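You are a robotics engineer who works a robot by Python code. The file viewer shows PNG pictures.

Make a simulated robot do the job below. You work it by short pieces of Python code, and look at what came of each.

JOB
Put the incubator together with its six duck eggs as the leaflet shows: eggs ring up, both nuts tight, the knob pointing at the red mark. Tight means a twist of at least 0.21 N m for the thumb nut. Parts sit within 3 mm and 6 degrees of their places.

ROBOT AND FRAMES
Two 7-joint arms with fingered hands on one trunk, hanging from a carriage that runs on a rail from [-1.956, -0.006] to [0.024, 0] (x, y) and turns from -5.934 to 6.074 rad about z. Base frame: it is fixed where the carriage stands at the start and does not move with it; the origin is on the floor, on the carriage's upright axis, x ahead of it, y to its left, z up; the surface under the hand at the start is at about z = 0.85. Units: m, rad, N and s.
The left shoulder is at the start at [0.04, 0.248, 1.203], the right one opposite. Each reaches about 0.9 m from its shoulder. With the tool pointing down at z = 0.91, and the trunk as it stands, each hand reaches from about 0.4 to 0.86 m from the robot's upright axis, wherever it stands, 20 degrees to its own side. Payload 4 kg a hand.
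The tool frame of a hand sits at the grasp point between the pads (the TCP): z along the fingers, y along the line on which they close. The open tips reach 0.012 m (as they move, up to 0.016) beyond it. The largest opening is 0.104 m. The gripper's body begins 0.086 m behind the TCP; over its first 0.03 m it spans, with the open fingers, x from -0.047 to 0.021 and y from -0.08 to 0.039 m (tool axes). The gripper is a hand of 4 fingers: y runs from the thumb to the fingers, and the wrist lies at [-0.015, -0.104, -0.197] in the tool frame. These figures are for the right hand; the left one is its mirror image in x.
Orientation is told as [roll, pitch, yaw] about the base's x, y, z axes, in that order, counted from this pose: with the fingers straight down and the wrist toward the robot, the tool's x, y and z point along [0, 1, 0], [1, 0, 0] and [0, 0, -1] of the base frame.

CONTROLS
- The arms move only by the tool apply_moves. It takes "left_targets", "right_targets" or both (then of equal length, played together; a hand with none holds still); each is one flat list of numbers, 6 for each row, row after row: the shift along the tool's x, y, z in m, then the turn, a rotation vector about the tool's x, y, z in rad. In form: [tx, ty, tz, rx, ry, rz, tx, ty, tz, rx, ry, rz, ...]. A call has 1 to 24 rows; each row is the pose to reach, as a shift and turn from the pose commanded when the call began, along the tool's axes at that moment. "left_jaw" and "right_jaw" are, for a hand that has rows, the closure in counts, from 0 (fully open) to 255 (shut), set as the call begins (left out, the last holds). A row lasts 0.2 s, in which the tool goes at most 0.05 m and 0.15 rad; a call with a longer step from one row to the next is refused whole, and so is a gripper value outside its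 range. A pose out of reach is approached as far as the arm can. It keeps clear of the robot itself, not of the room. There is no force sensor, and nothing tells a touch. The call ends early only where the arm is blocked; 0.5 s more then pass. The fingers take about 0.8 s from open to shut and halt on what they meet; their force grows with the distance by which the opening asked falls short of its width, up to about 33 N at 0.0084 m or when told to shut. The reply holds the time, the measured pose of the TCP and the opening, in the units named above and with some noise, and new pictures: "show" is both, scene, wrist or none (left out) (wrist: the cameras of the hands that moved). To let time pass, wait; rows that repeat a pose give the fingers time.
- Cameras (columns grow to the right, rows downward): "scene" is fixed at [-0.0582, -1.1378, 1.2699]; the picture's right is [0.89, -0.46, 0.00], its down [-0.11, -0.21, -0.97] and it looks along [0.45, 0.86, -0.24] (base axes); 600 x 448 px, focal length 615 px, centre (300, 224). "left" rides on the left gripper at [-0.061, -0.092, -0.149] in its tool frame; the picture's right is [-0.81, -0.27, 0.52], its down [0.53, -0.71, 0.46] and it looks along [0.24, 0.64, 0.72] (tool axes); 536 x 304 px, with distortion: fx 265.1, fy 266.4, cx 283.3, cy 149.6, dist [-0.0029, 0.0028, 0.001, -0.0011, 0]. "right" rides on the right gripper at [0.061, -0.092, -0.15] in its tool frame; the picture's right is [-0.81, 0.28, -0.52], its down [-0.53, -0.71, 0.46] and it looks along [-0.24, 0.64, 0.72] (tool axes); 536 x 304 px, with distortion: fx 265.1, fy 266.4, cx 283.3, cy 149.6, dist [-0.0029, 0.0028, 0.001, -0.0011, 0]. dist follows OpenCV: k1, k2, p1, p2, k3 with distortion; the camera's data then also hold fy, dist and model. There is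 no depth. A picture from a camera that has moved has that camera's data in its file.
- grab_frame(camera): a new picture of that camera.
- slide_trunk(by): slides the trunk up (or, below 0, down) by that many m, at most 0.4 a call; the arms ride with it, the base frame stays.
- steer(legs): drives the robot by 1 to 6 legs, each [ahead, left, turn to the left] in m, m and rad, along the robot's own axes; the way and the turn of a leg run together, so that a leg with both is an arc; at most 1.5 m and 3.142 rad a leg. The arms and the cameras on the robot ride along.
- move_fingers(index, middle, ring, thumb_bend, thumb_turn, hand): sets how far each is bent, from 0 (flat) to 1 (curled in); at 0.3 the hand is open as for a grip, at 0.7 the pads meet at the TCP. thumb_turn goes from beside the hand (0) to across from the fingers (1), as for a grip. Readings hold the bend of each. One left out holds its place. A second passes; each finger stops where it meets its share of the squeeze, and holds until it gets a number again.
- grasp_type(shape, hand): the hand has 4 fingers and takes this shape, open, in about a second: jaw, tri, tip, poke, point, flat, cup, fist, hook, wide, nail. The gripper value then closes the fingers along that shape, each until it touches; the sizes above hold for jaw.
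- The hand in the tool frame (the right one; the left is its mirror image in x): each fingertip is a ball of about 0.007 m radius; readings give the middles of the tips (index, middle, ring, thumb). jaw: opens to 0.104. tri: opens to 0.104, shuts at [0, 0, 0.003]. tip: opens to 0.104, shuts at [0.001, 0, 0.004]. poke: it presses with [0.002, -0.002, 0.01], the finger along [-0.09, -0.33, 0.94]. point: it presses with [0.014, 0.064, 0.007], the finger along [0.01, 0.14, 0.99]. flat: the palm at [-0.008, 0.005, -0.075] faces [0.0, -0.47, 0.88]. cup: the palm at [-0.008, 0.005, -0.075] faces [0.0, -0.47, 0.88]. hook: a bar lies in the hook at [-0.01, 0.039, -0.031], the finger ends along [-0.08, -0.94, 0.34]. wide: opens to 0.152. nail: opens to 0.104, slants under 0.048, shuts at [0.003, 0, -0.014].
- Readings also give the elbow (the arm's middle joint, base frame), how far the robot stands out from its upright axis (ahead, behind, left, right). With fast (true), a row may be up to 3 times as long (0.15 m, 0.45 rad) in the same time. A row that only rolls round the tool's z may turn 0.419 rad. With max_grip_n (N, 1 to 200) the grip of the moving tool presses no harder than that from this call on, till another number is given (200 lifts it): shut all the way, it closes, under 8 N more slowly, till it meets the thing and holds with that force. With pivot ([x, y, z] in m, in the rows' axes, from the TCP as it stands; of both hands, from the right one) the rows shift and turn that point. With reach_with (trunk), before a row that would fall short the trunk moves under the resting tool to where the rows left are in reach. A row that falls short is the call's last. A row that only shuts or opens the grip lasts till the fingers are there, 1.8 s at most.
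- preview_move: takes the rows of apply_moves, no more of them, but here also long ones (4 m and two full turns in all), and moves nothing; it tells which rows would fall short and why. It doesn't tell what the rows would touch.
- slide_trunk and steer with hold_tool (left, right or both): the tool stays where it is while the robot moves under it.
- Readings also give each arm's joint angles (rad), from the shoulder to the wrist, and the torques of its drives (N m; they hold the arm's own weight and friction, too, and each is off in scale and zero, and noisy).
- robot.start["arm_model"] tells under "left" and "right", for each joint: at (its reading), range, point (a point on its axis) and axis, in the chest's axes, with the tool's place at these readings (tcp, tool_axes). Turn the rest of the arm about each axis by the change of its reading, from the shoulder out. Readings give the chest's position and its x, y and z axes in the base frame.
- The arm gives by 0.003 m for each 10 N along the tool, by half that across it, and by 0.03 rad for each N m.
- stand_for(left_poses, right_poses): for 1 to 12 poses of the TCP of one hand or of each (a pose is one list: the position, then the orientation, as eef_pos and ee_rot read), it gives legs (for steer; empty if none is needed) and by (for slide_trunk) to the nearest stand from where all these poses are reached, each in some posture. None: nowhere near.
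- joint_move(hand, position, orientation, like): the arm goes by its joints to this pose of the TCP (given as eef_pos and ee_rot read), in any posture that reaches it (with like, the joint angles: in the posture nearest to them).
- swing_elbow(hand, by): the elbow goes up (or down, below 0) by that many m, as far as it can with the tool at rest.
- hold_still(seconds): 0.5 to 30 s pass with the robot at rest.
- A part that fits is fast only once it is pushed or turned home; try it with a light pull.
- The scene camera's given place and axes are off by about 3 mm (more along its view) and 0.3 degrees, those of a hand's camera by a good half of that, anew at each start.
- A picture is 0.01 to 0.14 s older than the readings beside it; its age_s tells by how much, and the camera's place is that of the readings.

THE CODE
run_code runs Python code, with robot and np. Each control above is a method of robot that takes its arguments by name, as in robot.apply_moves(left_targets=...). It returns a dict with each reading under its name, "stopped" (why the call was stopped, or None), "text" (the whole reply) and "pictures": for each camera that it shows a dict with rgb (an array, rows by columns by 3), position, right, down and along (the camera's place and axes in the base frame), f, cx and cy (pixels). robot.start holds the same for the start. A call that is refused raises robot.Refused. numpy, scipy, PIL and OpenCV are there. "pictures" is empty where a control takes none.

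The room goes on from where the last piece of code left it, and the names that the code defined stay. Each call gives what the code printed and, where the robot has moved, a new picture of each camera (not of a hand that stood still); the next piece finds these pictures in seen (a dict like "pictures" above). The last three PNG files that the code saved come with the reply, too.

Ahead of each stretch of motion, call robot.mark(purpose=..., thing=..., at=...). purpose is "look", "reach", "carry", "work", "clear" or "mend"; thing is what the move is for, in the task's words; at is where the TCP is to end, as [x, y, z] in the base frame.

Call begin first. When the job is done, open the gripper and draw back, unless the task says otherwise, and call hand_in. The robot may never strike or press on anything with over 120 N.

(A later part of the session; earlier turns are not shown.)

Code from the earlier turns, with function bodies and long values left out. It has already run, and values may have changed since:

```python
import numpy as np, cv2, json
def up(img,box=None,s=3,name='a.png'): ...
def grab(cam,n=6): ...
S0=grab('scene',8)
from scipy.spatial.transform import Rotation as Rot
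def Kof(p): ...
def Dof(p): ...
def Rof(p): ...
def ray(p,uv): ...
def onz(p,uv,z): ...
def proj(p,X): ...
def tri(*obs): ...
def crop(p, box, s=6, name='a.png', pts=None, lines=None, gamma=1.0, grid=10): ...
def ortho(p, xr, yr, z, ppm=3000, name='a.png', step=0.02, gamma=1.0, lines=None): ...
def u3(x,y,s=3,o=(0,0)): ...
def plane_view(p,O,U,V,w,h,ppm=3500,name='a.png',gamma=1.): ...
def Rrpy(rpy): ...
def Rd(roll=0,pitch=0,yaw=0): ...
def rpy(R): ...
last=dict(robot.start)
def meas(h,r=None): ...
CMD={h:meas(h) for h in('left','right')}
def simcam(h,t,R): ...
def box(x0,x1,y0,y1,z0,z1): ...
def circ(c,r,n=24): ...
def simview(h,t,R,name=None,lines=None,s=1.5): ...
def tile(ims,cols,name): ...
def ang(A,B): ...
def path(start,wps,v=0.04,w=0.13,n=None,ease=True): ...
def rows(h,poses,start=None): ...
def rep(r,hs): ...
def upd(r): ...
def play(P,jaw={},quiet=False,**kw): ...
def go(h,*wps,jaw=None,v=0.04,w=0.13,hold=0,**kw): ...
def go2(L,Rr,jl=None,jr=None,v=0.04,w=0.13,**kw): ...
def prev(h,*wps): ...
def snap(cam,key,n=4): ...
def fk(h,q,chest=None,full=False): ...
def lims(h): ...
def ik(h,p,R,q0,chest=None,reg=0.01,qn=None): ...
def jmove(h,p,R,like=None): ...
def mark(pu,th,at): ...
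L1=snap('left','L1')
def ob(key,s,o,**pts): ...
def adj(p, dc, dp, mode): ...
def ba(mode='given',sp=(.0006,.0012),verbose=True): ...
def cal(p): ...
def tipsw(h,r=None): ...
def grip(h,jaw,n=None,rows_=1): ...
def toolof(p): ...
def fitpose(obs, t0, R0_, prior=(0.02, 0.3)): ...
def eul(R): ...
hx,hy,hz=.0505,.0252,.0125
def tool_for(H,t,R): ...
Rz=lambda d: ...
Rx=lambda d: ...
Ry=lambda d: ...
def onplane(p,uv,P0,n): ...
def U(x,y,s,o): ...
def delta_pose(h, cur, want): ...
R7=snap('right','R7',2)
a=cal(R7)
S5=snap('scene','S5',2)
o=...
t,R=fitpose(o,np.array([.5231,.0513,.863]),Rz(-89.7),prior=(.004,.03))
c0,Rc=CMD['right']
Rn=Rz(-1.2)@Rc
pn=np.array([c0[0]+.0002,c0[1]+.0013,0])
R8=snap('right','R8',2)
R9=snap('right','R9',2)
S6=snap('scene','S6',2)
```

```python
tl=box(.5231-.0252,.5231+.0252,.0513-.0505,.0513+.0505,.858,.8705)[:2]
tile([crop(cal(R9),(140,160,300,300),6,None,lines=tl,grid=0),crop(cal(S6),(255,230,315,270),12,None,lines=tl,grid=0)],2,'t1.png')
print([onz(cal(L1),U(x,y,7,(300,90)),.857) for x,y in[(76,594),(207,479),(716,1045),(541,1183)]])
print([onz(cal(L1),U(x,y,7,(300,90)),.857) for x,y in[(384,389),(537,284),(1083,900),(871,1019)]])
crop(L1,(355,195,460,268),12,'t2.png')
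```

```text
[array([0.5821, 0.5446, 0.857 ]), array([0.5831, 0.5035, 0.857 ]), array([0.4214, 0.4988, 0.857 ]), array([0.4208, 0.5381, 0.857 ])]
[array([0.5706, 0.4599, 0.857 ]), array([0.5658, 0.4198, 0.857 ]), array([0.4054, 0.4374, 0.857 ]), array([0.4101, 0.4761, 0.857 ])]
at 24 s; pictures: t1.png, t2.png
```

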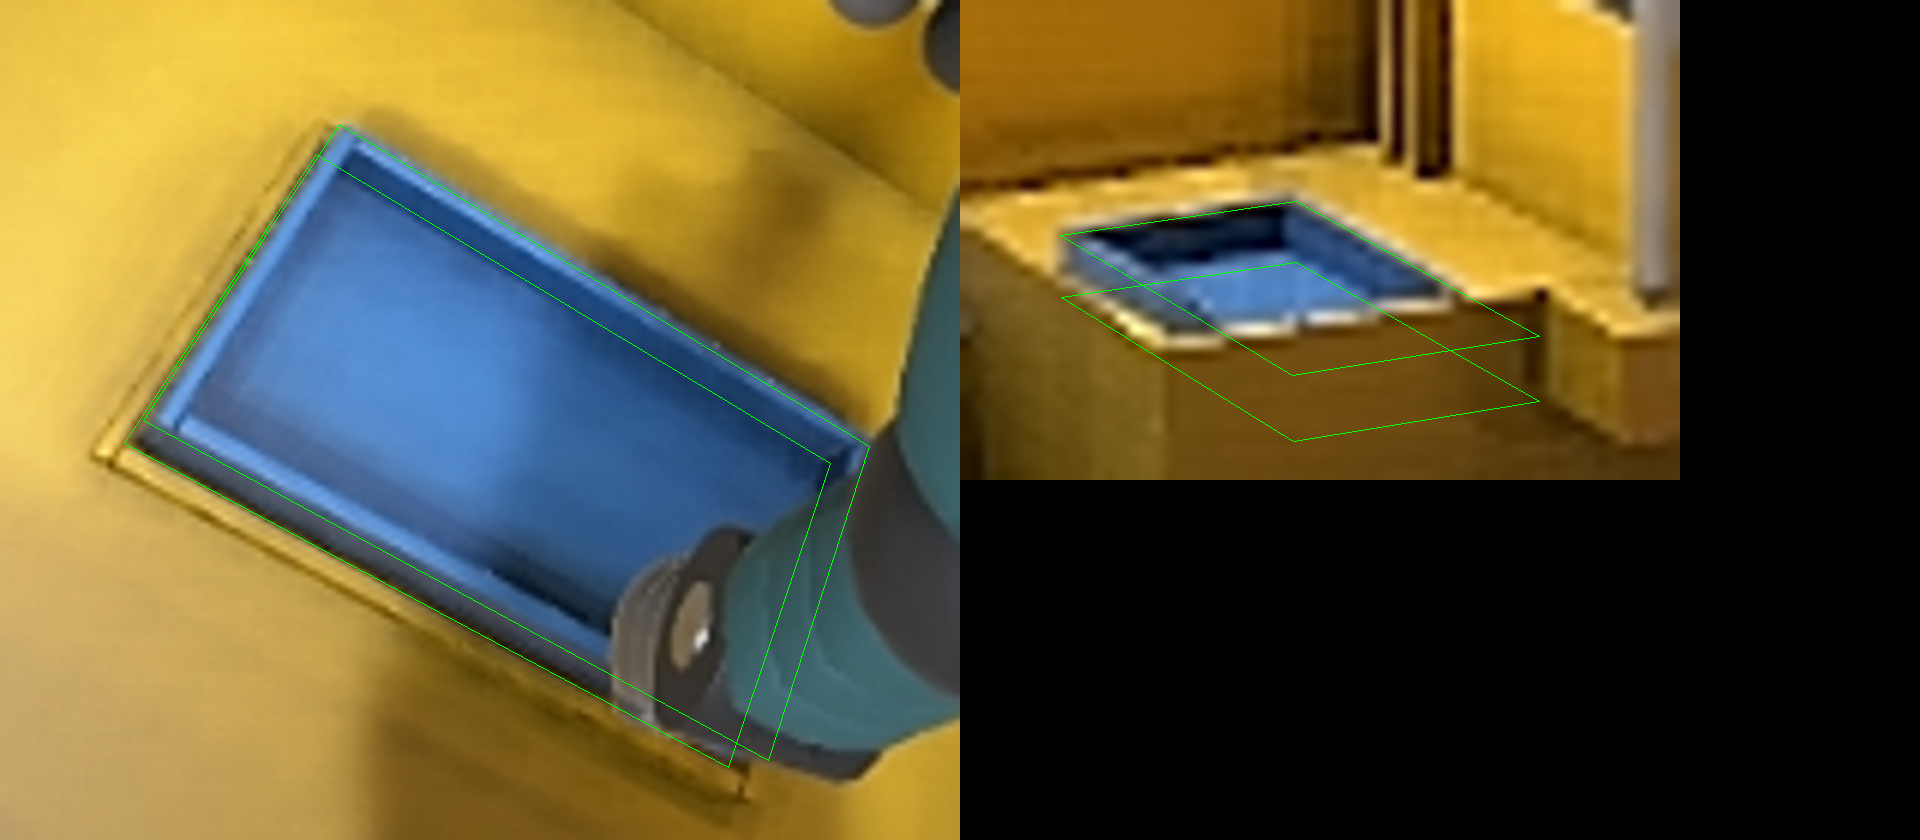

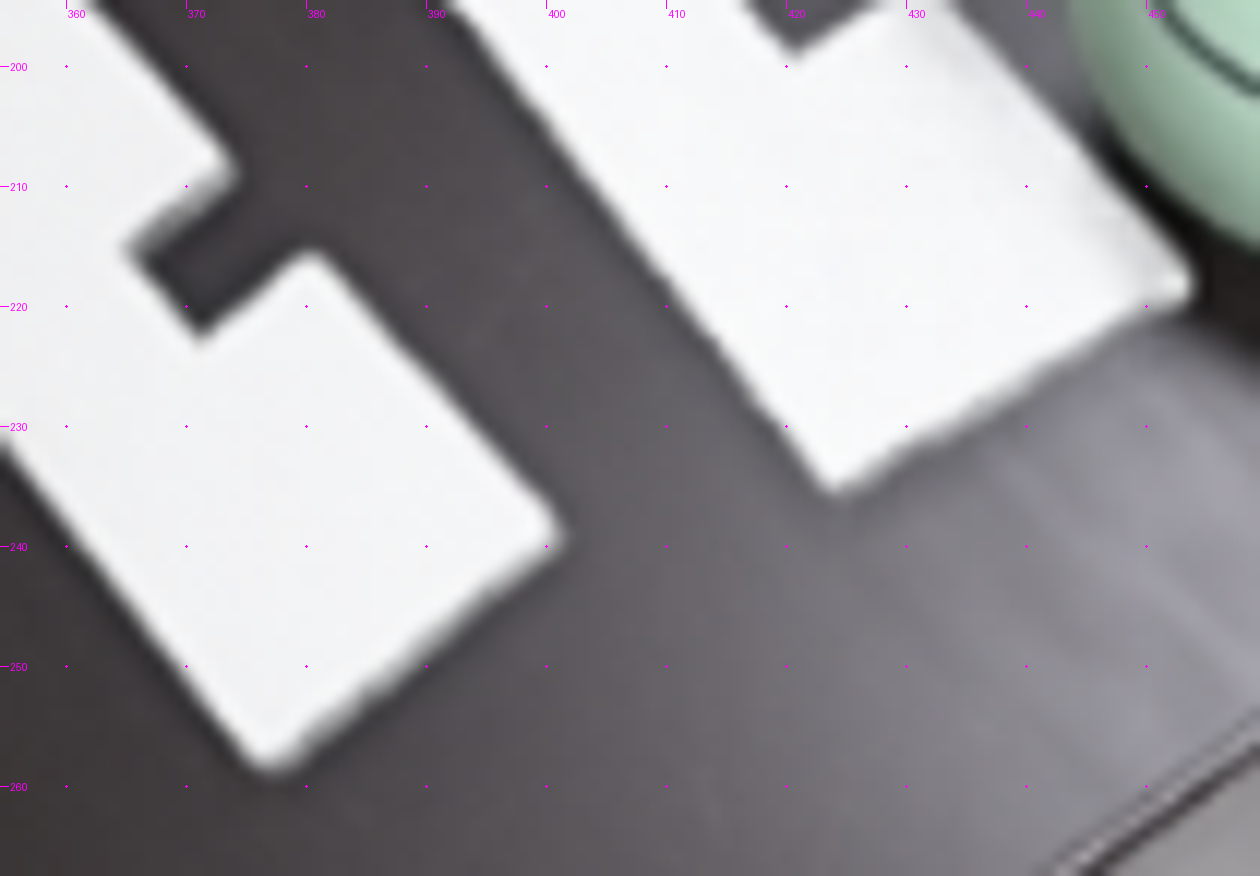

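```python
print(last['left_elbow'],last['right_elbow'],last['chest position'])
s=cal(S0)
for uv in[(216.3,170.5),(216.3,167),(216.3,209)]: print(onplane(s,uv,(0,.588,0),(0,1,0)))
RA=(np.array([.5018,.5212,.854]),Rz(1.95)); RBp=(np.array([.488,.4483,.854]),Rz(-6.0))
def railR(yaw,phi): return Rz(yaw)@Rx(90-phi)     # phi 0: lying with notches to -y, 90: standing
def Ltool(Rr,lean=10): return Rr@Rot.from_euler('z',lean,degrees=True).as_matrix()@np.array([[1,0,0],[0,0,1],[0,-1,0.]]).T
def Rtool(Rr): return Rr@np.array([[-1,0,0],[0,1,0],[0,0,-1.]]).T
print(Ltool(railR(2,0)),np.degrees(rpy(Ltool(railR(2,0)))),np.degrees(rpy(Rtool(railR(0,90)))))
for yaw in(0,-15,15):
  for phi in(35,45,55):
    Rr=railR(yaw,phi); c=np.array([.47,.15,1.08])
    ql,e,ea=ik('left',c,Ltool(Rr),[.9,.87,-.6,1.6,1.6,-1.5,-.5]); qr,e2,ea2=ik('right',c+Rr@[.056,0,.016],Rtool(Rr),last['right_joint angles'])
    print(yaw,phi,ql.round(2),round(e,3),qr.round(2),round(e2,3))
prev('left',((.5,.521,.95),Ltool(railR(2,0))),((.5,.521,.858),Ltool(railR(2,0))),((.5,.5,1.0),Ltool(railR(2,0))),((.47,.15,1.08),Ltool(railR(0,45))))
prev('right',((.526,.08,1.15),Rtool(railR(0,45))),((.526,.14,1.09),Rtool(railR(0,45))),((.578,.152,1.0),Rtool(railR(0,90))),((.578,.152,.91),Rtool(railR(0,90))))
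```

```text
[0.0598, 0.53, 1.0402] [0.3554, -0.3122, 1.1348] [0.0009, -0.0002, 1.2009]
[0.5675 0.588  0.9799]
[0.5679 0.588  0.9904]
[0.5632 0.588  0.8623]
[[ 0.9842  0.0349  0.1735]
 [ 0.0344 -0.9994  0.0061]
 [ 0.1736  0.     -0.9848]] [ 10.  -0. -88.] [ 0.  0. 90.]
0 35 [ 0.45  0.74 -0.16  1.98  1.89 -1.28 -0.92] 0.0 [ 1.48  0.48 -1.67  1.52  0.24  0.55  1.23] 0.0
0 45 [ 0.34  0.62 -0.04  1.96  1.94 -1.29 -1.  ] 0.0 [ 0.8   0.1  -0.59  1.53  1.6  -1.08 -0.82] 0.0
0 55 [ 0.26  0.49  0.04  1.92  2.   -1.3  -1.07] 0.0 [ 0.95  0.14 -0.71  1.51  1.56 -1.11 -0.69] 0.0
-15 35 [ 0.61  0.67 -0.26  1.79  2.03 -1.51 -1.08] 0.0 [ 1.33  0.61 -1.52  1.79  0.31  0.14  1.06] 0.0
-15 45 [ 0.52  0.6  -0.17  1.75  2.1  -1.51 -1.13] 0.0 [ 0.89  0.4  -0.88  1.79  1.45 -0.64 -0.42] 0.0
-15 55 [ 0.45  0.51 -0.09  1.7   2.16 -1.52 -1.16] 0.0 [ 1.06  0.4  -0.98  1.76  1.4  -0.75 -0.25] 0.0
15 35 [ 0.3   0.77 -0.07  2.17  1.66 -1.09 -0.68] 0.0 [ 1.52  0.28 -1.73  1.18  0.19  0.95  1.33] 0.0
15 45 [ 0.18  0.61  0.05  2.16  1.71 -1.09 -0.81] 0.0 [ 0.91 -0.07 -0.5   1.2   1.7  -1.38 -1.06] 0.0
15 55 [ 0.1   0.45  0.13  2.13  1.79 -1.1  -0.95] 0.0 [ 1.01 -0.04 -0.61  1.2   1.65 -1.39 -0.97] 0.0
every row is in reach
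left fingertips at the last pose, as now bent (base frame): [[0.465, 0.106, 1.118], [0.482, 0.107, 1.12], [0.498, 0.111, 1.126], [0.47, 0.19, 1.037]]
every row is in reach
right fingertips at the last pose, as now bent (base frame): [[0.572, 0.194, 0.906], [0.589, 0.193, 0.906], [0.606, 0.194, 0.91], [0.578, 0.109, 0.907]]
at 24 s; pictures: scene
```

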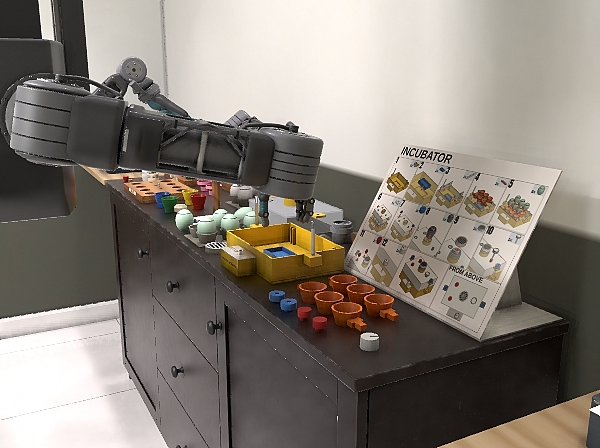

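```python
def shape(h,s):
    r=robot.grasp_type(shape=s,hand=h); upd(r); print(h,s,r[h+'_width'],r[h+'_fingertips'],r[h+'_bend']); return r
HO=np.array([.47,.15,1.07]); HR=railR(0,45)
mark('reach','rail',(.502,.521,.858))
shape('left','nail')
TL=Ltool(railR(1.95,0))
wait=HO+HR@[.056,0,.012+.085]
go2([((.47,.53,1.02),Rd(5,0,-55)),((.495,.521,.96),TL),((.4995,.5212,.905),TL)],[((.525,.05,1.02),Rd(0,0,25)),(wait,Rtool(HR))],jl=132,jr=140)
print(last['left_fingertips'],last['left_bend'],last['left_elbow'],last['right_elbow'])
L2=snap('left','L2',3); R10=snap('right','R10',2)
def railwire(t,R,th=.008):
    o=[(-.0803,-.02),(.0803,-.02),(.0803,.02),(.0433,.02),(.0433,.004),(.0293,.004),(.0293,.02),(-.0293,.02),(-.0293,.004),(-.0433,.004),(-.0433,.02),(-.0803,.02),(-.0803,-.02)]
    return [[t+R@np.array([x,s*th/2,z]) for x,z in o] for s in(1,-1)]
crop(cal(L2),(0,0,536,304),3,'t1.png',lines=railwire(RA[0],railR(1.95,0))+railwire(RBp[0],railR(-6,0)),pts=tipsw('left'),grid=0)
```

```text
left nail 0.1032 [[0.0001, 0.0576, 0.0025], [0.0091, -0.003, -0.045], [0.0249, -0.0059, -0.0537], [0.0, -0.0592, 0.0017]] [0.31, 0.92, 0.94, 0.3, 0.97]
left t=28.0 pos [0.4979 0.522  0.9049] rpy [  9.8   0.2 -87.9] err mm [-1.6  0.8 -0.1] deg [0.2 0.2 0.1] w 0.0504 q [0.43, 0.96, -0.02, 1.24, 1.55, -1.74, -1.72]
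right t=28.0 pos [0.5257 0.0808 1.1388] rpy [  0.1 -45.   89.8] err mm [-0.3 -0.6  0.2] deg [ 0.   0.  -0.2] w 0.0469 q [1.09, 0.47, -0.91, 1.61, 2.08, -0.84, -0.86]
[[-0.0008, 0.0318, -0.0121], [0.0087, -0.0038, -0.0471], [0.0246, -0.0072, -0.0552], [-0.0018, -0.0328, -0.0133]] [0.58, 0.93, 0.95, 0.38, 1.0] [0.1486, 0.5143, 1.042] [0.3133, -0.372, 1.0792]
at 28 s; pictures: scene, right, left, t1.png
```

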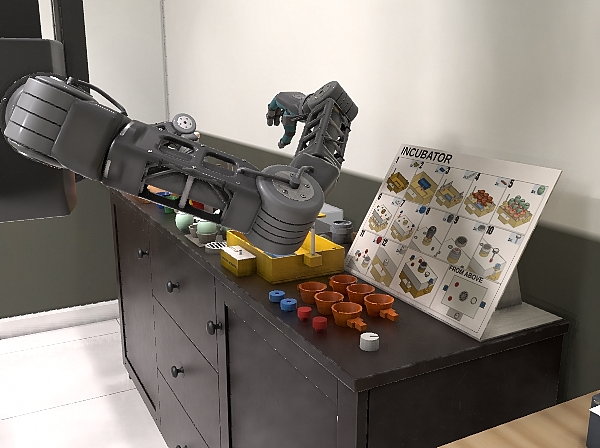

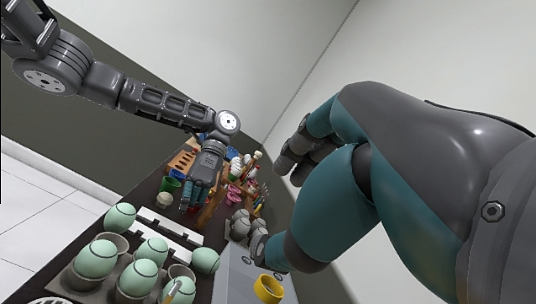

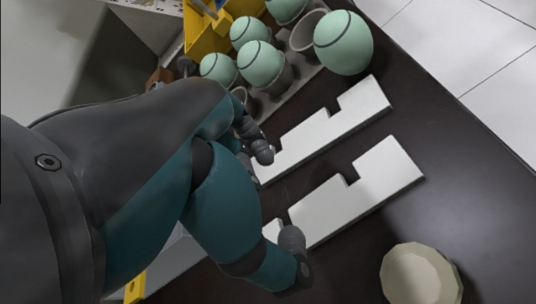

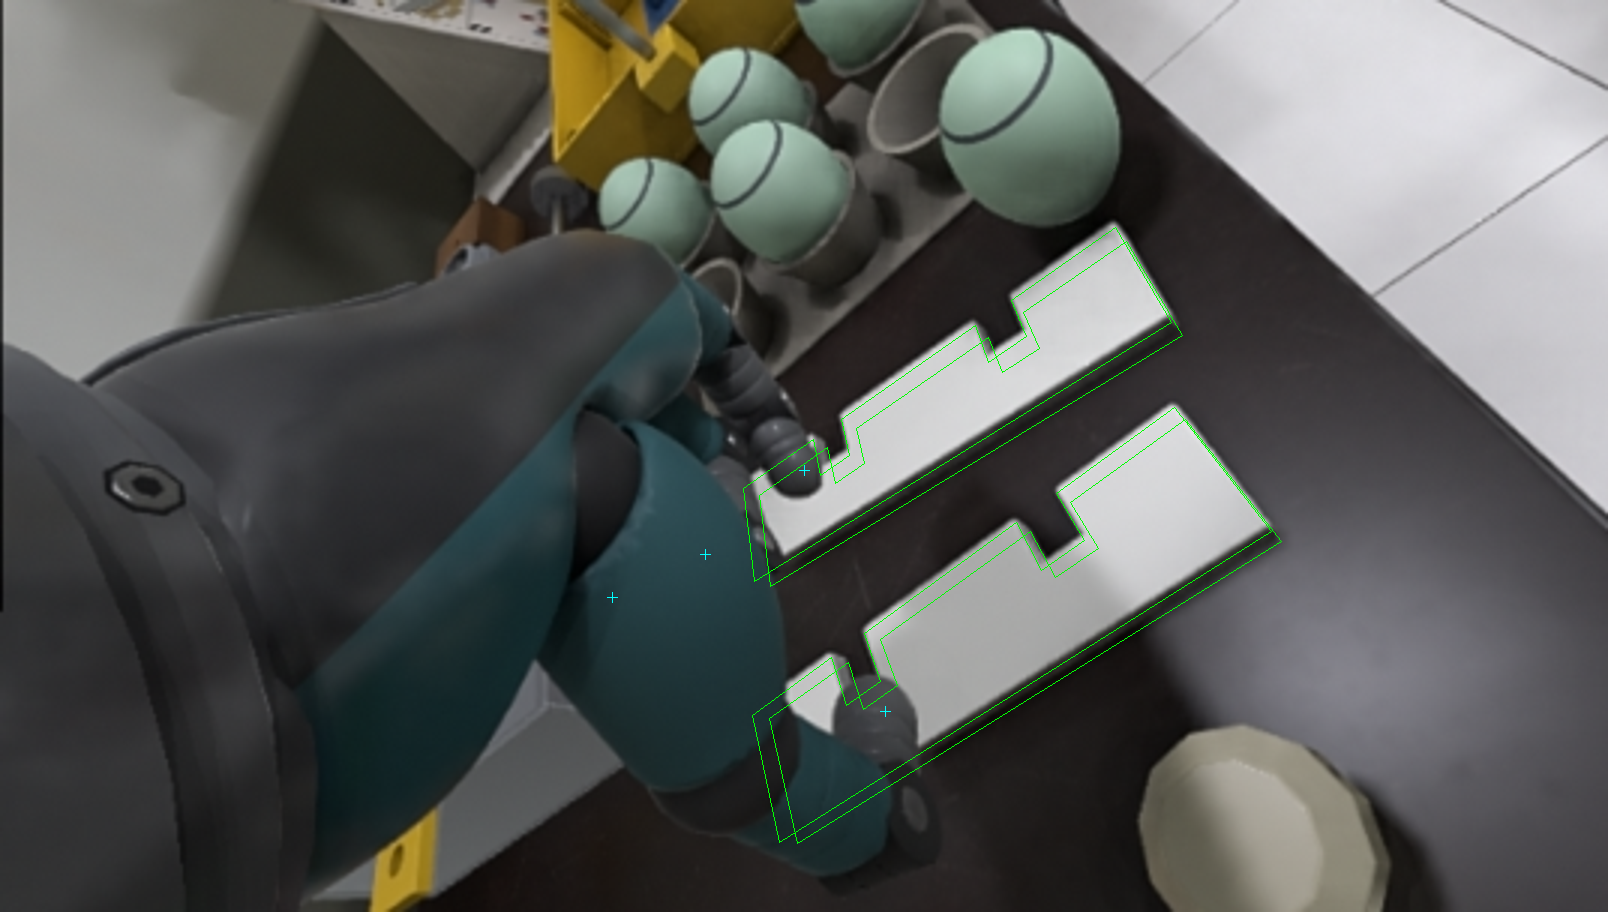

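```python
def mid(h):
    f=np.array(last[h+'_fingertips']); return (f[0]+f[3])/2
m=mid('left'); print(m)
g=np.array([.5018,.5212,.857])-TL@m; print(g)
go('left',(g+[0,0,.008],TL),v=.02)
print(tipsw('left')[[0,3]],last['left_joint torques'])
go('left',(g,TL),v=.004,hold=1)
print(tipsw('left')[[0,3]],last['left_joint torques'])
L3=snap('left','L3',3); print(toolof(L3)[0]-CMD['left'][0])
crop(cal(L3),(200,60,440,304),5,'t1.png',lines=railwire(RA[0],railR(1.95,0)),pts=tipsw('left'),grid=0)
crop(cal(L2),(340,125,440,215),10,'t2.png',lines=railwire(RA[0],railR(1.95,0)),gamma=.6)
```

```text
[-0.0013 -0.0005 -0.0127]
[0.5053 0.5208 0.8447]
left t=29.2 pos [0.5054 0.5208 0.8515] rpy [  9.7   0.2 -87.9] err mm [ 0.1 -0.  -1.2] deg [0.2 0.3 0.1] w 0.0504 q [0.43, 0.9, -0.06, 1.15, 1.5, -1.68, -1.81]
[[0.5037 0.4889 0.8632]
 [0.5002 0.5534 0.8644]] [13.89, 13.27, 5.22, 7.08, 0.77, 0.15, -0.16]
left t=30.3 pos [0.5052 0.5208 0.8461] rpy [  9.9   0.1 -87.9] err mm [-0.1 -0.   1.4] deg [0.1 0.1 0.1] w 0.0506 q [0.43, 0.9, -0.06, 1.14, 1.5, -1.67, -1.82]
[[0.5029 0.4887 0.8587]
 [0.5    0.5534 0.8589]] [10.85, 10.72, 4.66, 6.34, 0.37, 0.08, -0.21]
[-0.0011  0.0005  0.0013]
at 30 s; pictures: scene, left, t1.png, t2.png
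```

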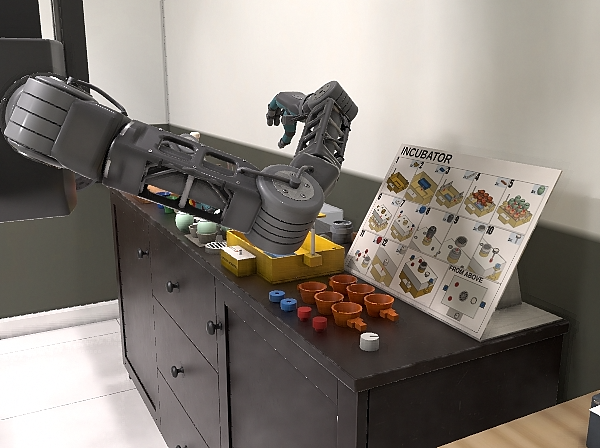

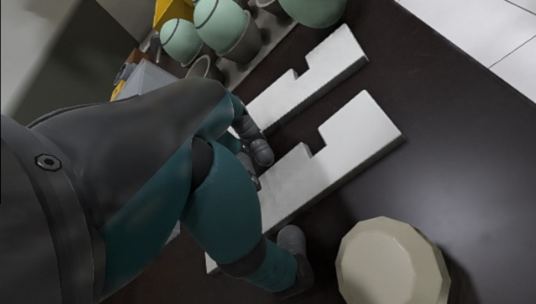

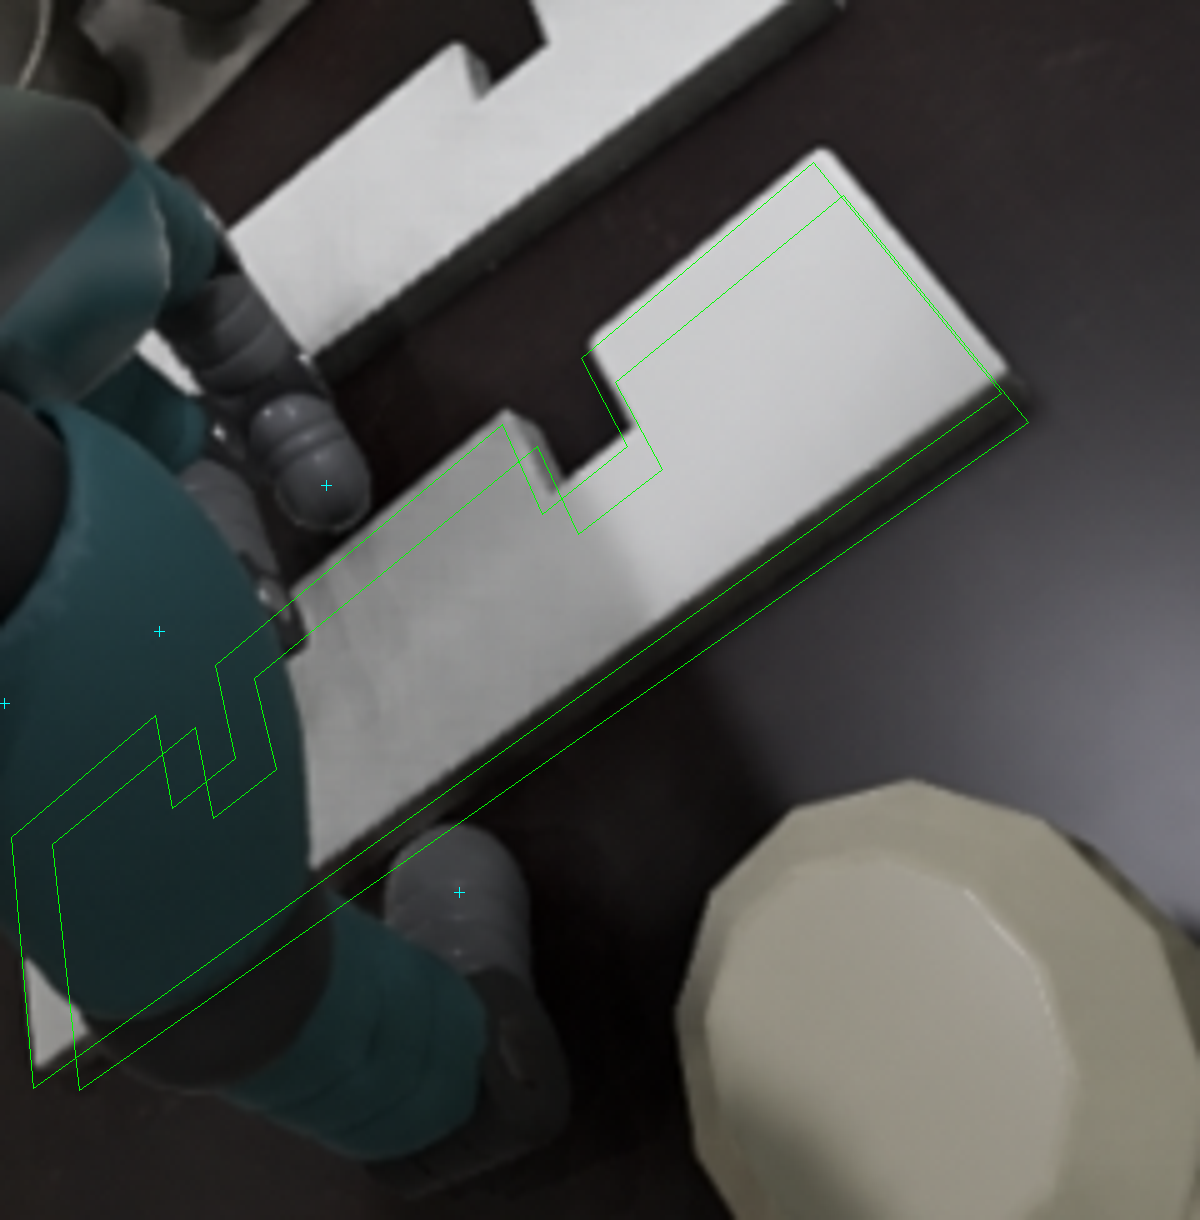

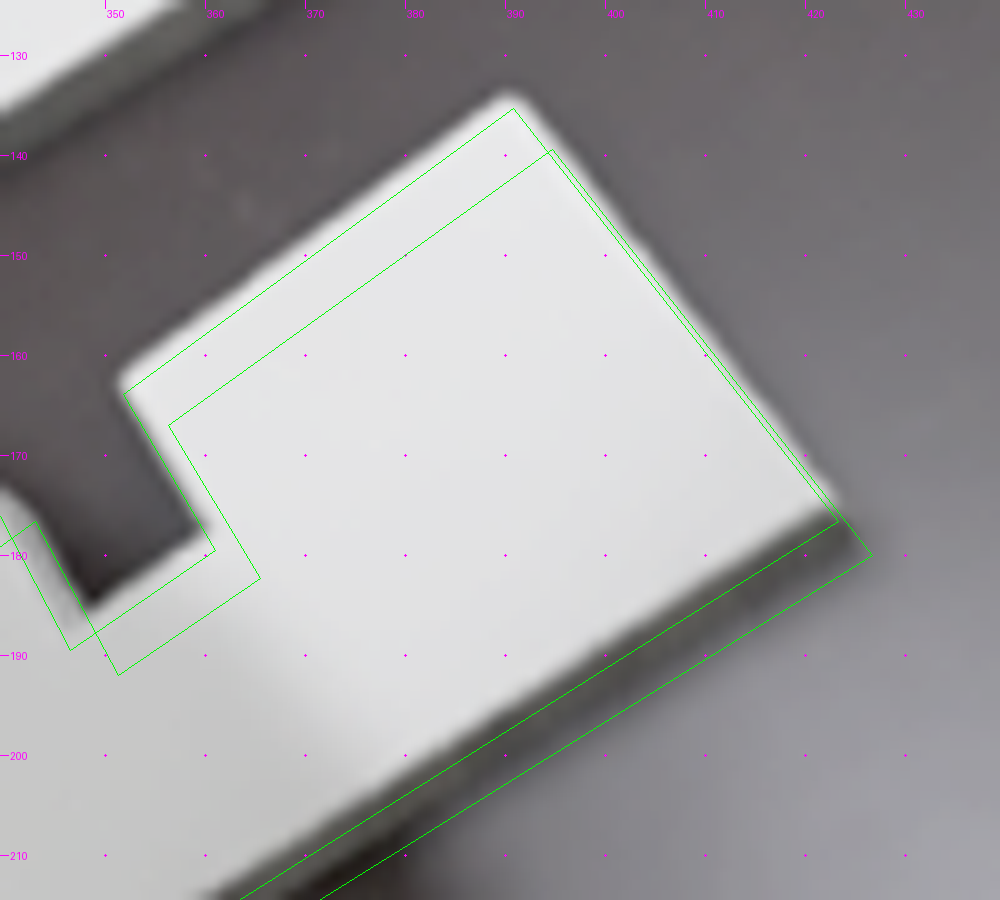

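```python
r=grip('left',255,5)
mark('carry','rail',HO)
go('left',(g+[0,0,.032],TL),v=.008,hold=1)
print(last['left_fingertips'])
L4=snap('left','L4',3); R11=snap('right','R11',2)
crop(cal(L4),(190,60,440,304),5,'t1.png',pts=tipsw('left'))
crop(R11,(110,150,250,280),8,'t2.png',gamma=.8)
```

```text
left t=31.0 pos [0.5055 0.5203 0.8443] rpy [  9.9  -0.1 -87.9] err mm [ 0.2 -0.5 -0.4] deg [-0.1  0.1  0.1] w 0.039 q [0.43, 0.89, -0.06, 1.14, 1.5, -1.67, -1.82]
tips [[-0.0016, 0.0248, -0.0141], [0.0087, -0.0038, -0.0471], [0.0246, -0.0072, -0.0552], [-0.0017, -0.027, -0.0147]] [0.67, 0.93, 0.95, 0.42, 1.0]
left t=32.4 pos [0.5054 0.5189 0.8775] rpy [  9.9   0.1 -87.9] err mm [ 0.1 -1.9  0.8] deg [0.1 0.1 0.1] w 0.0343 q [0.44, 0.92, -0.04, 1.19, 1.52, -1.71, -1.77]
[[-0.0021, 0.0231, -0.0129], [0.0094, -0.0013, -0.0571], [0.0255, -0.0061, -0.0638], [-0.0015, -0.0266, -0.0145]]
at 32 s; pictures: scene, left, t1.png, t2.png
```

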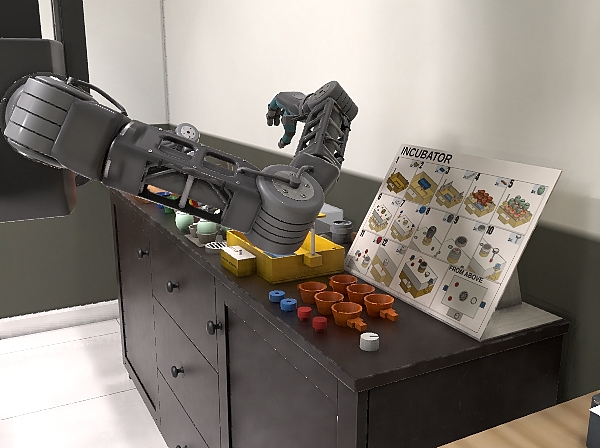

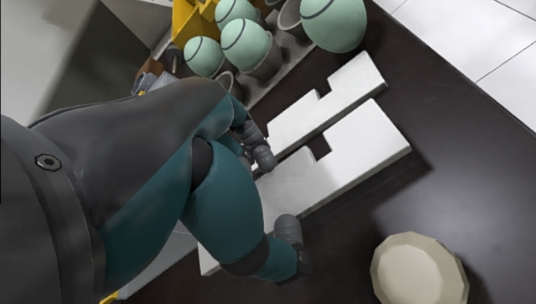

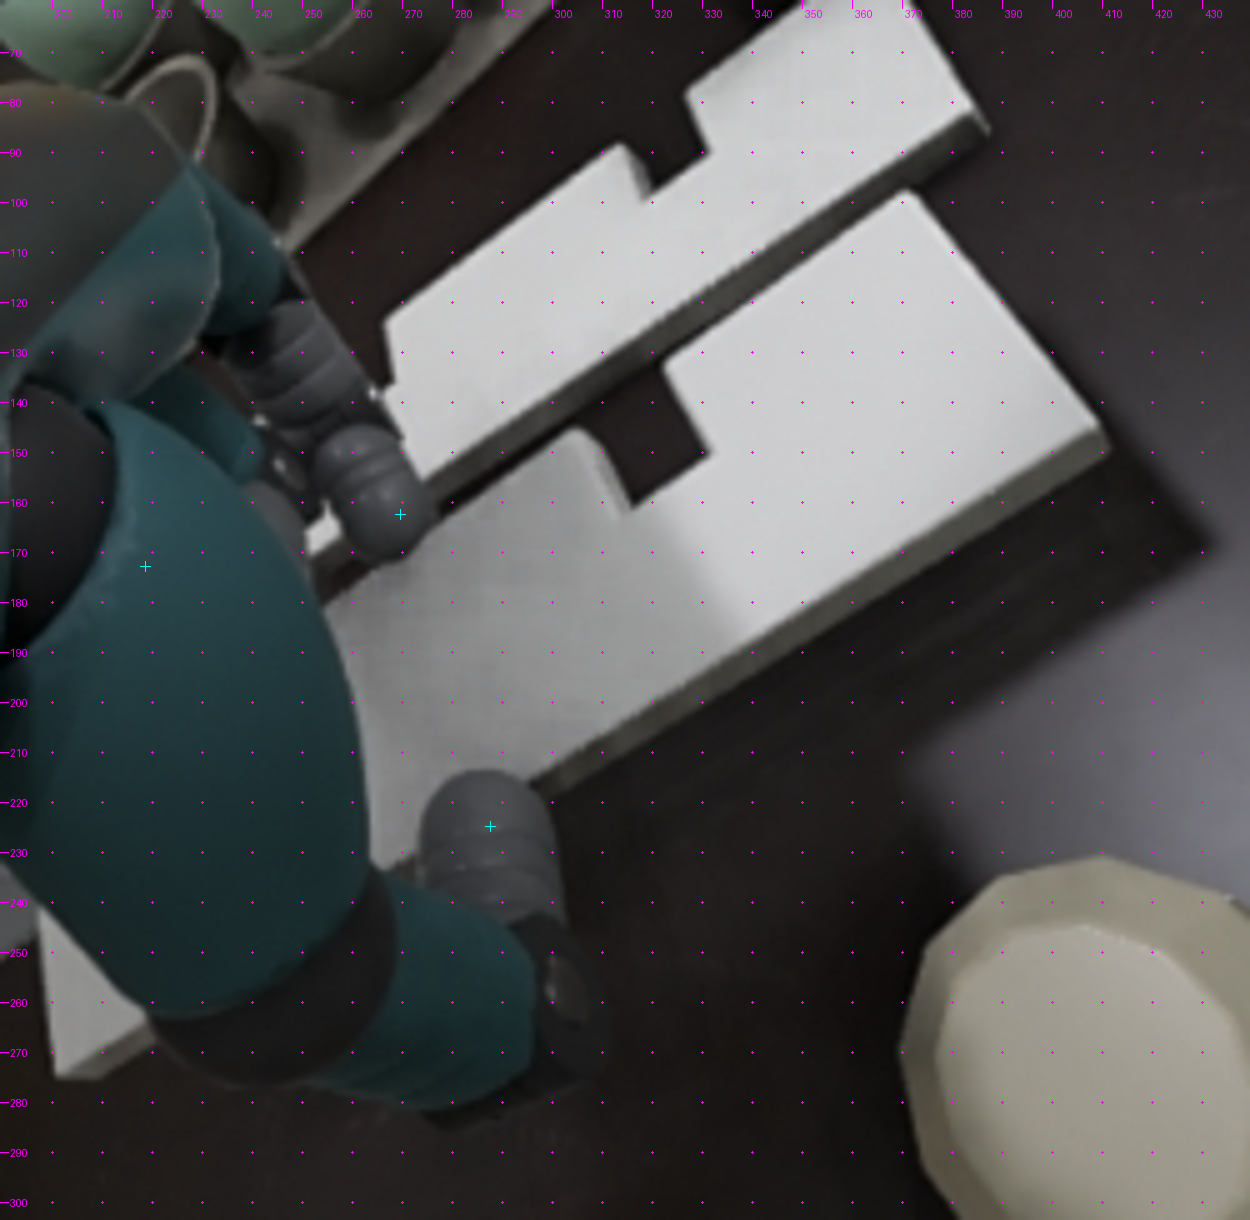

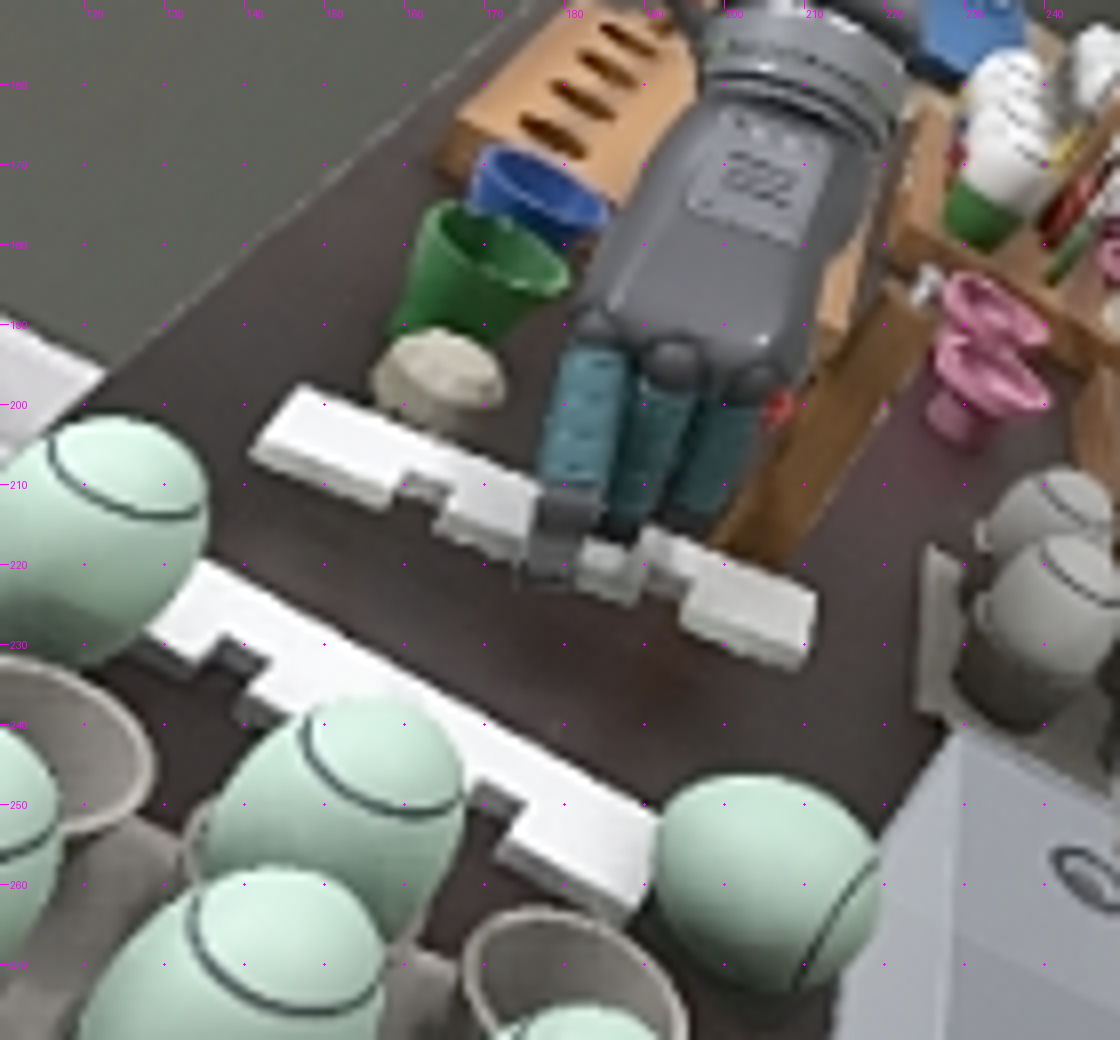

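```python
RL=.0803; N1=.0293; N2=.0433
a=cal(L4); b=cal(R11); UL=lambda x,y:U(x,y,5,(190,60)); UR=lambda x,y:U(x,y,8,(110,150))
o=[(a,(-RL,.004,.02),UL(907,187)),(a,(-RL,.004,-.02),UL(1102,424)),(a,(-RL,-.004,-.02),UL(1113,452)),(a,(RL,.004,-.02),UL(54,1077)),(a,(-N2,.004,.02),UL(662,364)),(a,(-N1,.004,.02),UL(575,426)),
 (b,(-RL,.004,-.02),UR(302,384)),(b,(-RL,.004,.02),UR(249,450)),(b,(RL,.004,-.02),UR(817,594)),(b,(RL,-.004,.02),UR(799,670))]
t,R=fitpose(o,np.array([.5018,.5212,.886]),railR(2,0)); print(t,eul(R@railR(0,0).T))
def inhand(p,t,R):
    tt,RT=toolof(p); return (RT.T@(t-tt),RT.T@R)
HL=inhand(L4,t,R); print(HL)
tp,TR=tool_for(HL,HO,HR); print(tp,np.degrees(rpy(TR)))
print('right wait',CMD['right'][0], 'right tips in rail frame',(tipsw('right')-HO)@HR)
prev('left',((.50,.51,.99),TL),(tp,TR))
```

```text
res px [-0.2  0.9 -1.  -0.  -0.4  0.1  0.6 -0.3  0.3  0.   0.8 -0.3 -1.2  0.   0.5 -2.  -0.2 -1.6  0.  -0.8]
[0.5017 0.5199 0.8834] [-3.1 -6.5  2.2]
(array([-0.0028,  0.001 , -0.0065]), array([[ 0.9982,  0.0595,  0.0056],
       [-0.0022, -0.0563,  0.9984],
       [ 0.0597, -0.9966, -0.0561]]))
[0.4732 0.1466 1.0646] [  3.5358 -41.7723 -90.1703]
right wait [0.526  0.0814 1.1386] right tips in rail frame [[ 0.0499  0.0302  0.0937]
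 [ 0.0666  0.0292  0.0936]
 [ 0.0847  0.0304  0.0986]
 [ 0.0563 -0.031   0.0948]]
every row is in reach
left fingertips at the last pose, as now bent (base frame): [[0.47, 0.137, 1.09], [0.479, 0.186, 1.106], [0.494, 0.195, 1.109], [0.471, 0.176, 1.058]]
at 32 s; pictures: scene
```

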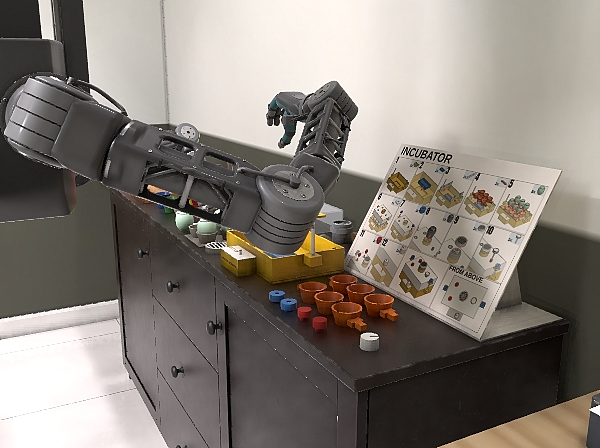

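```python
go('left',((.503,.515,.96),Ltool(railR(1.5,5),8)),((.495,.44,1.03),Ltool(railR(1,22),6)),((.48,.26,1.066),TR),(tp,TR),v=.03,w=.1,hold=1)
print(last['left_fingertips'],last['left_elbow'])
L5=snap('left','L5',3); R12=snap('right','R12',3); S7=snap('scene','S7',2)
def held(H,p): tt,RT=toolof(p); return tt+RT@H[0],RT@H[1]
w=railwire(*held(HL,L5))
crop(cal(L5),(190,60,440,304),5,'t1.png',lines=w); crop(cal(R12),(130,80,380,280),5,'t2.png',lines=w)
```

```text
left t=36.6 pos [0.4734 0.1481 1.0652] rpy [  3.5 -42.1 -89.9] err mm [0.2 1.5 0.6] deg [-0.3  0.   0.2] w 0.0341 q [0.44, 0.7, -0.19, 1.86, 2.03, -1.31, -1.01]
[[-0.0021, 0.0231, -0.0129], [0.0089, -0.0042, -0.0532], [0.0251, -0.0047, -0.0615], [-0.0021, -0.0263, -0.0147]] [0.1724, 0.4561, 0.9833]
at 37 s; pictures: scene, left, t1.png, t2.png
```

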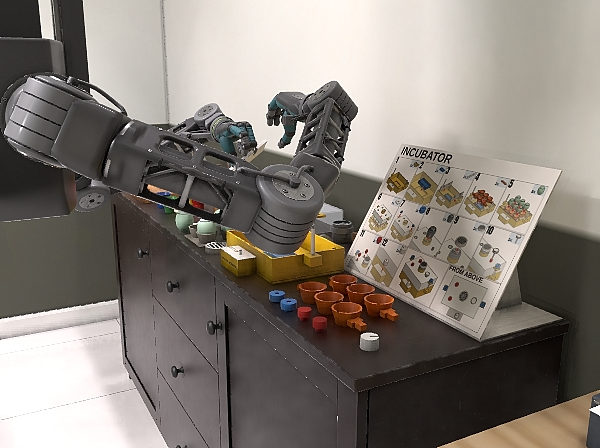

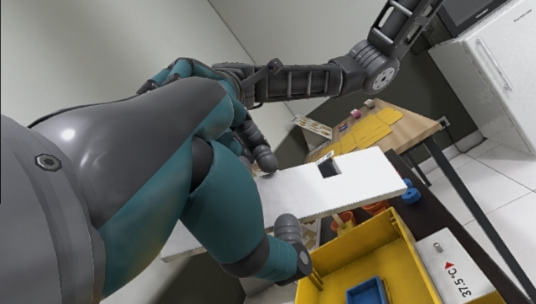

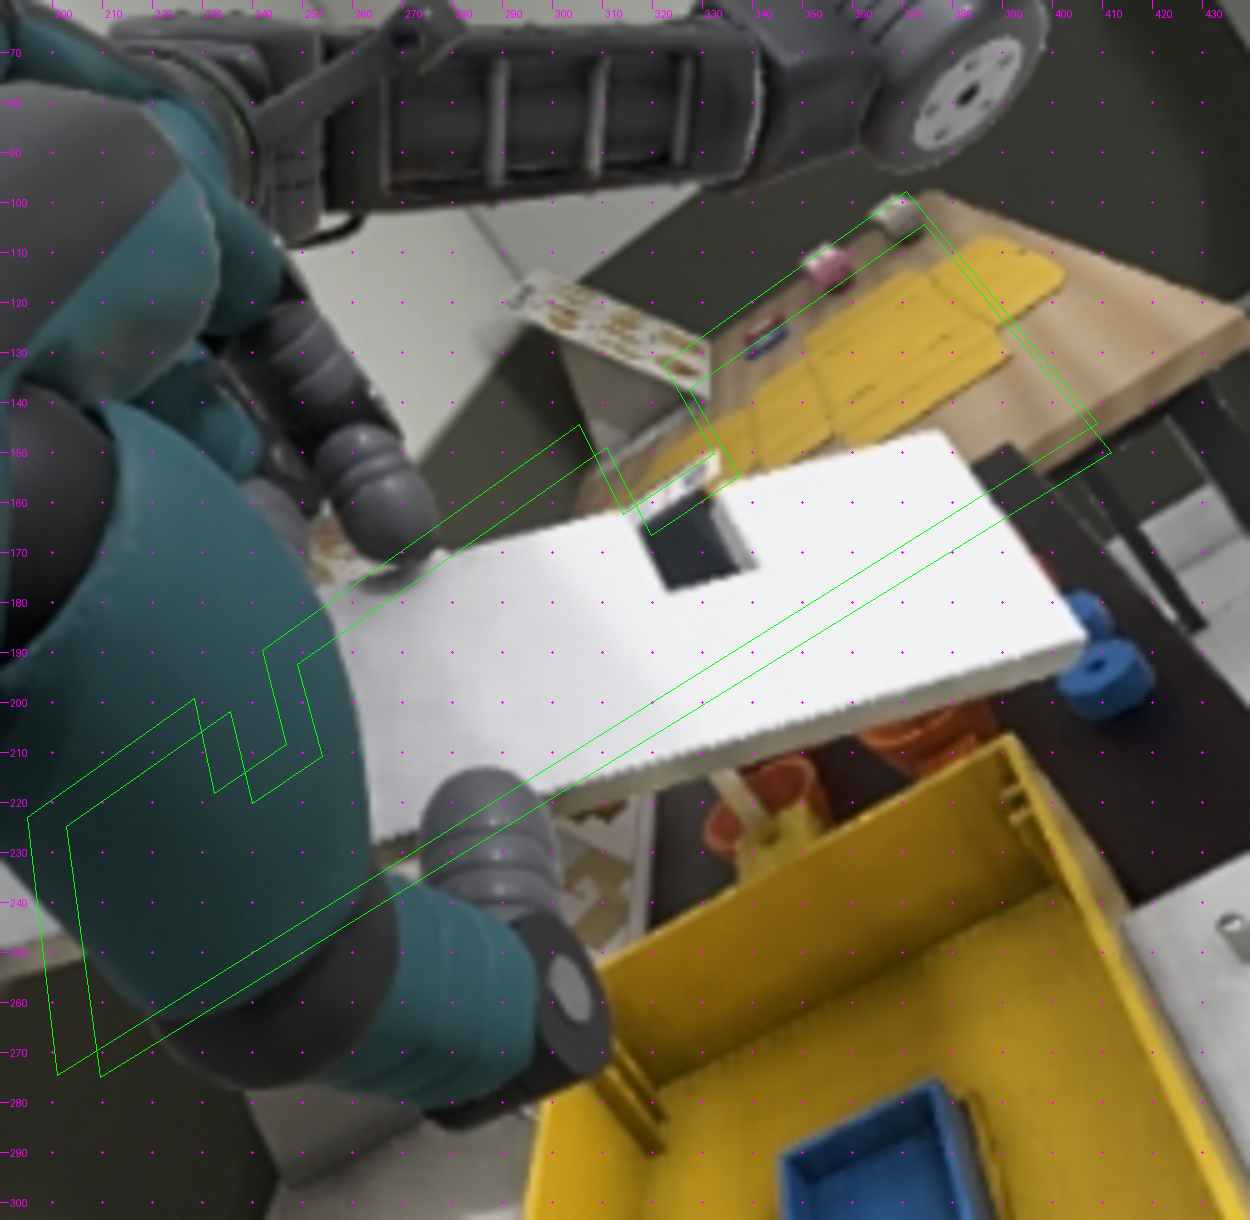

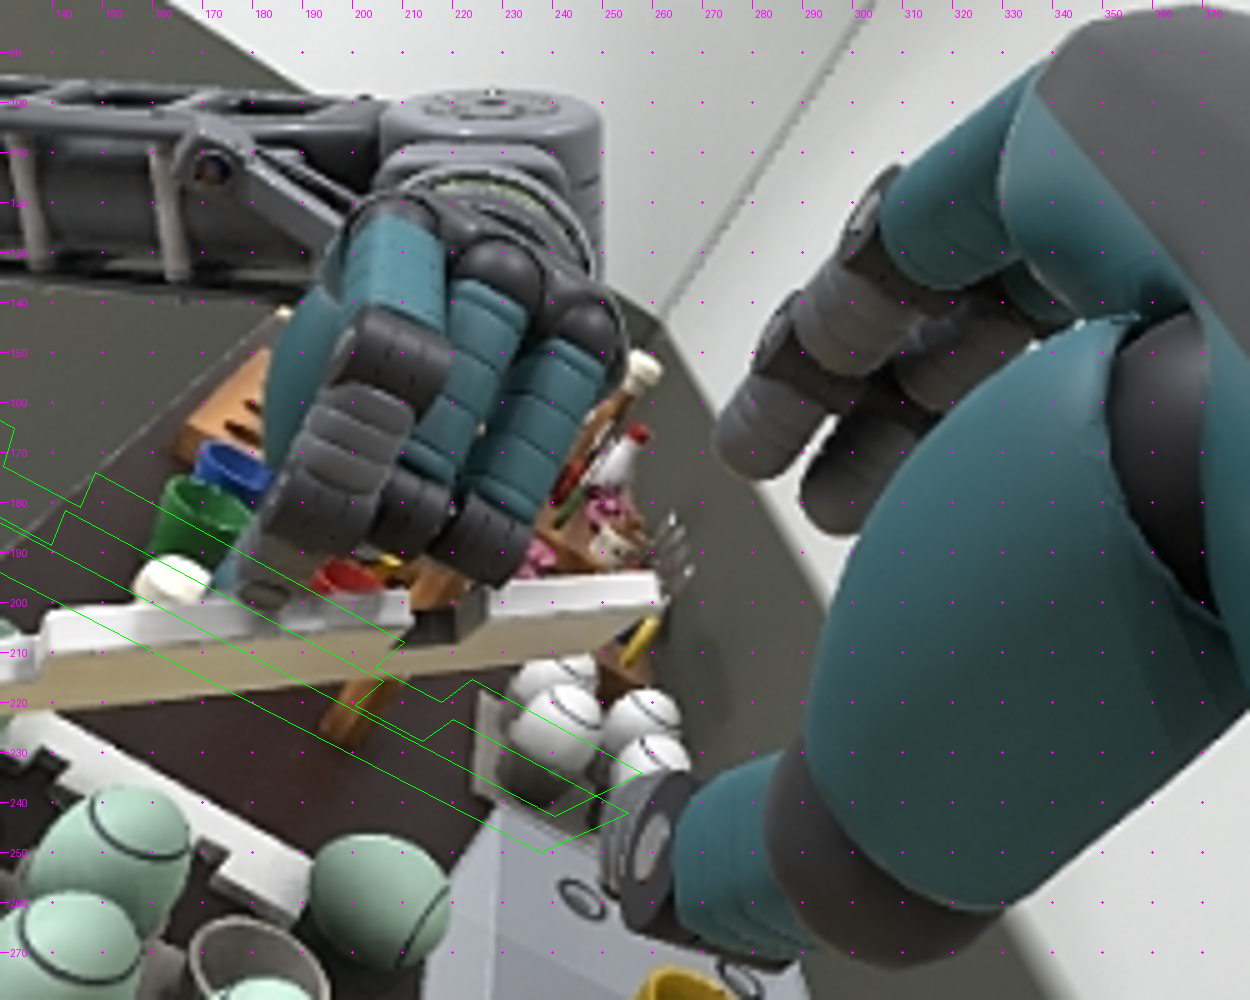

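```python
a=cal(L5); b=cal(R12); UR=lambda x,y:U(x,y,5,(130,80))
o=[(a,(-RL,.004,.02),UL(938,430)),(a,(-RL,.004,-.02),UL(1086,634)),(a,(-RL,-.004,-.02),UL(1081,672)),(a,(-N2,.004,.004),UL(760,566)),(a,(-N1,.004,.004),UL(668,592)),
 (b,(RL,.004,.02),UR(656,572)),(b,(RL,-.004,.02),UR(663,603)),(b,(N2,.004,.02),UR(485,580)),(b,(N1,.004,.02),UR(408,590)),(b,(-N1,.004,.02),UR(47,610)),(b,(N1,-.004,.02),UR(412,620))]
t,R=fitpose(o,HO,HR@Rz(25),prior=(.02,.5)); print(t,eul(HR.T@R))
HL=inhand(L5,t,R); print(HL); print('left tips in rail frame',(tipsw('left')-t)@R)
w=railwire(t,R)
tile([crop(a,(140,100,440,304),3,None,lines=w,grid=0),crop(b,(40,80,380,280),3,None,lines=w,grid=0)],2,'t1.png')
crop(cal(S7),(180,80,330,180),9,'t2.png',lines=w,grid=0)
```

```text
res px [-0.2  0.7  1.  -0.2 -1.2 -0.7 -0.1  0.7 -0.2  0.5  0.3 -0.7  0.   1.  -0.4 -0.3  0.2 -1.4 -1.1 -1.   0.1  1.5]
[0.4726 0.1508 1.0679] [ 5.9 -1.4 33.5]
(array([-0.0007,  0.0003, -0.0029]), array([[ 0.8649, -0.5011,  0.0293],
       [-0.0013,  0.056 ,  0.9984],
       [-0.5019, -0.8636,  0.0478]]))
left tips in rail frame [[ 0.0031  0.0099  0.0228]
 [ 0.0329  0.0377 -0.0061]
 [ 0.0511  0.0368 -0.0065]
 [ 0.0042  0.0086 -0.0266]]
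at 37 s; pictures: t2.png
```

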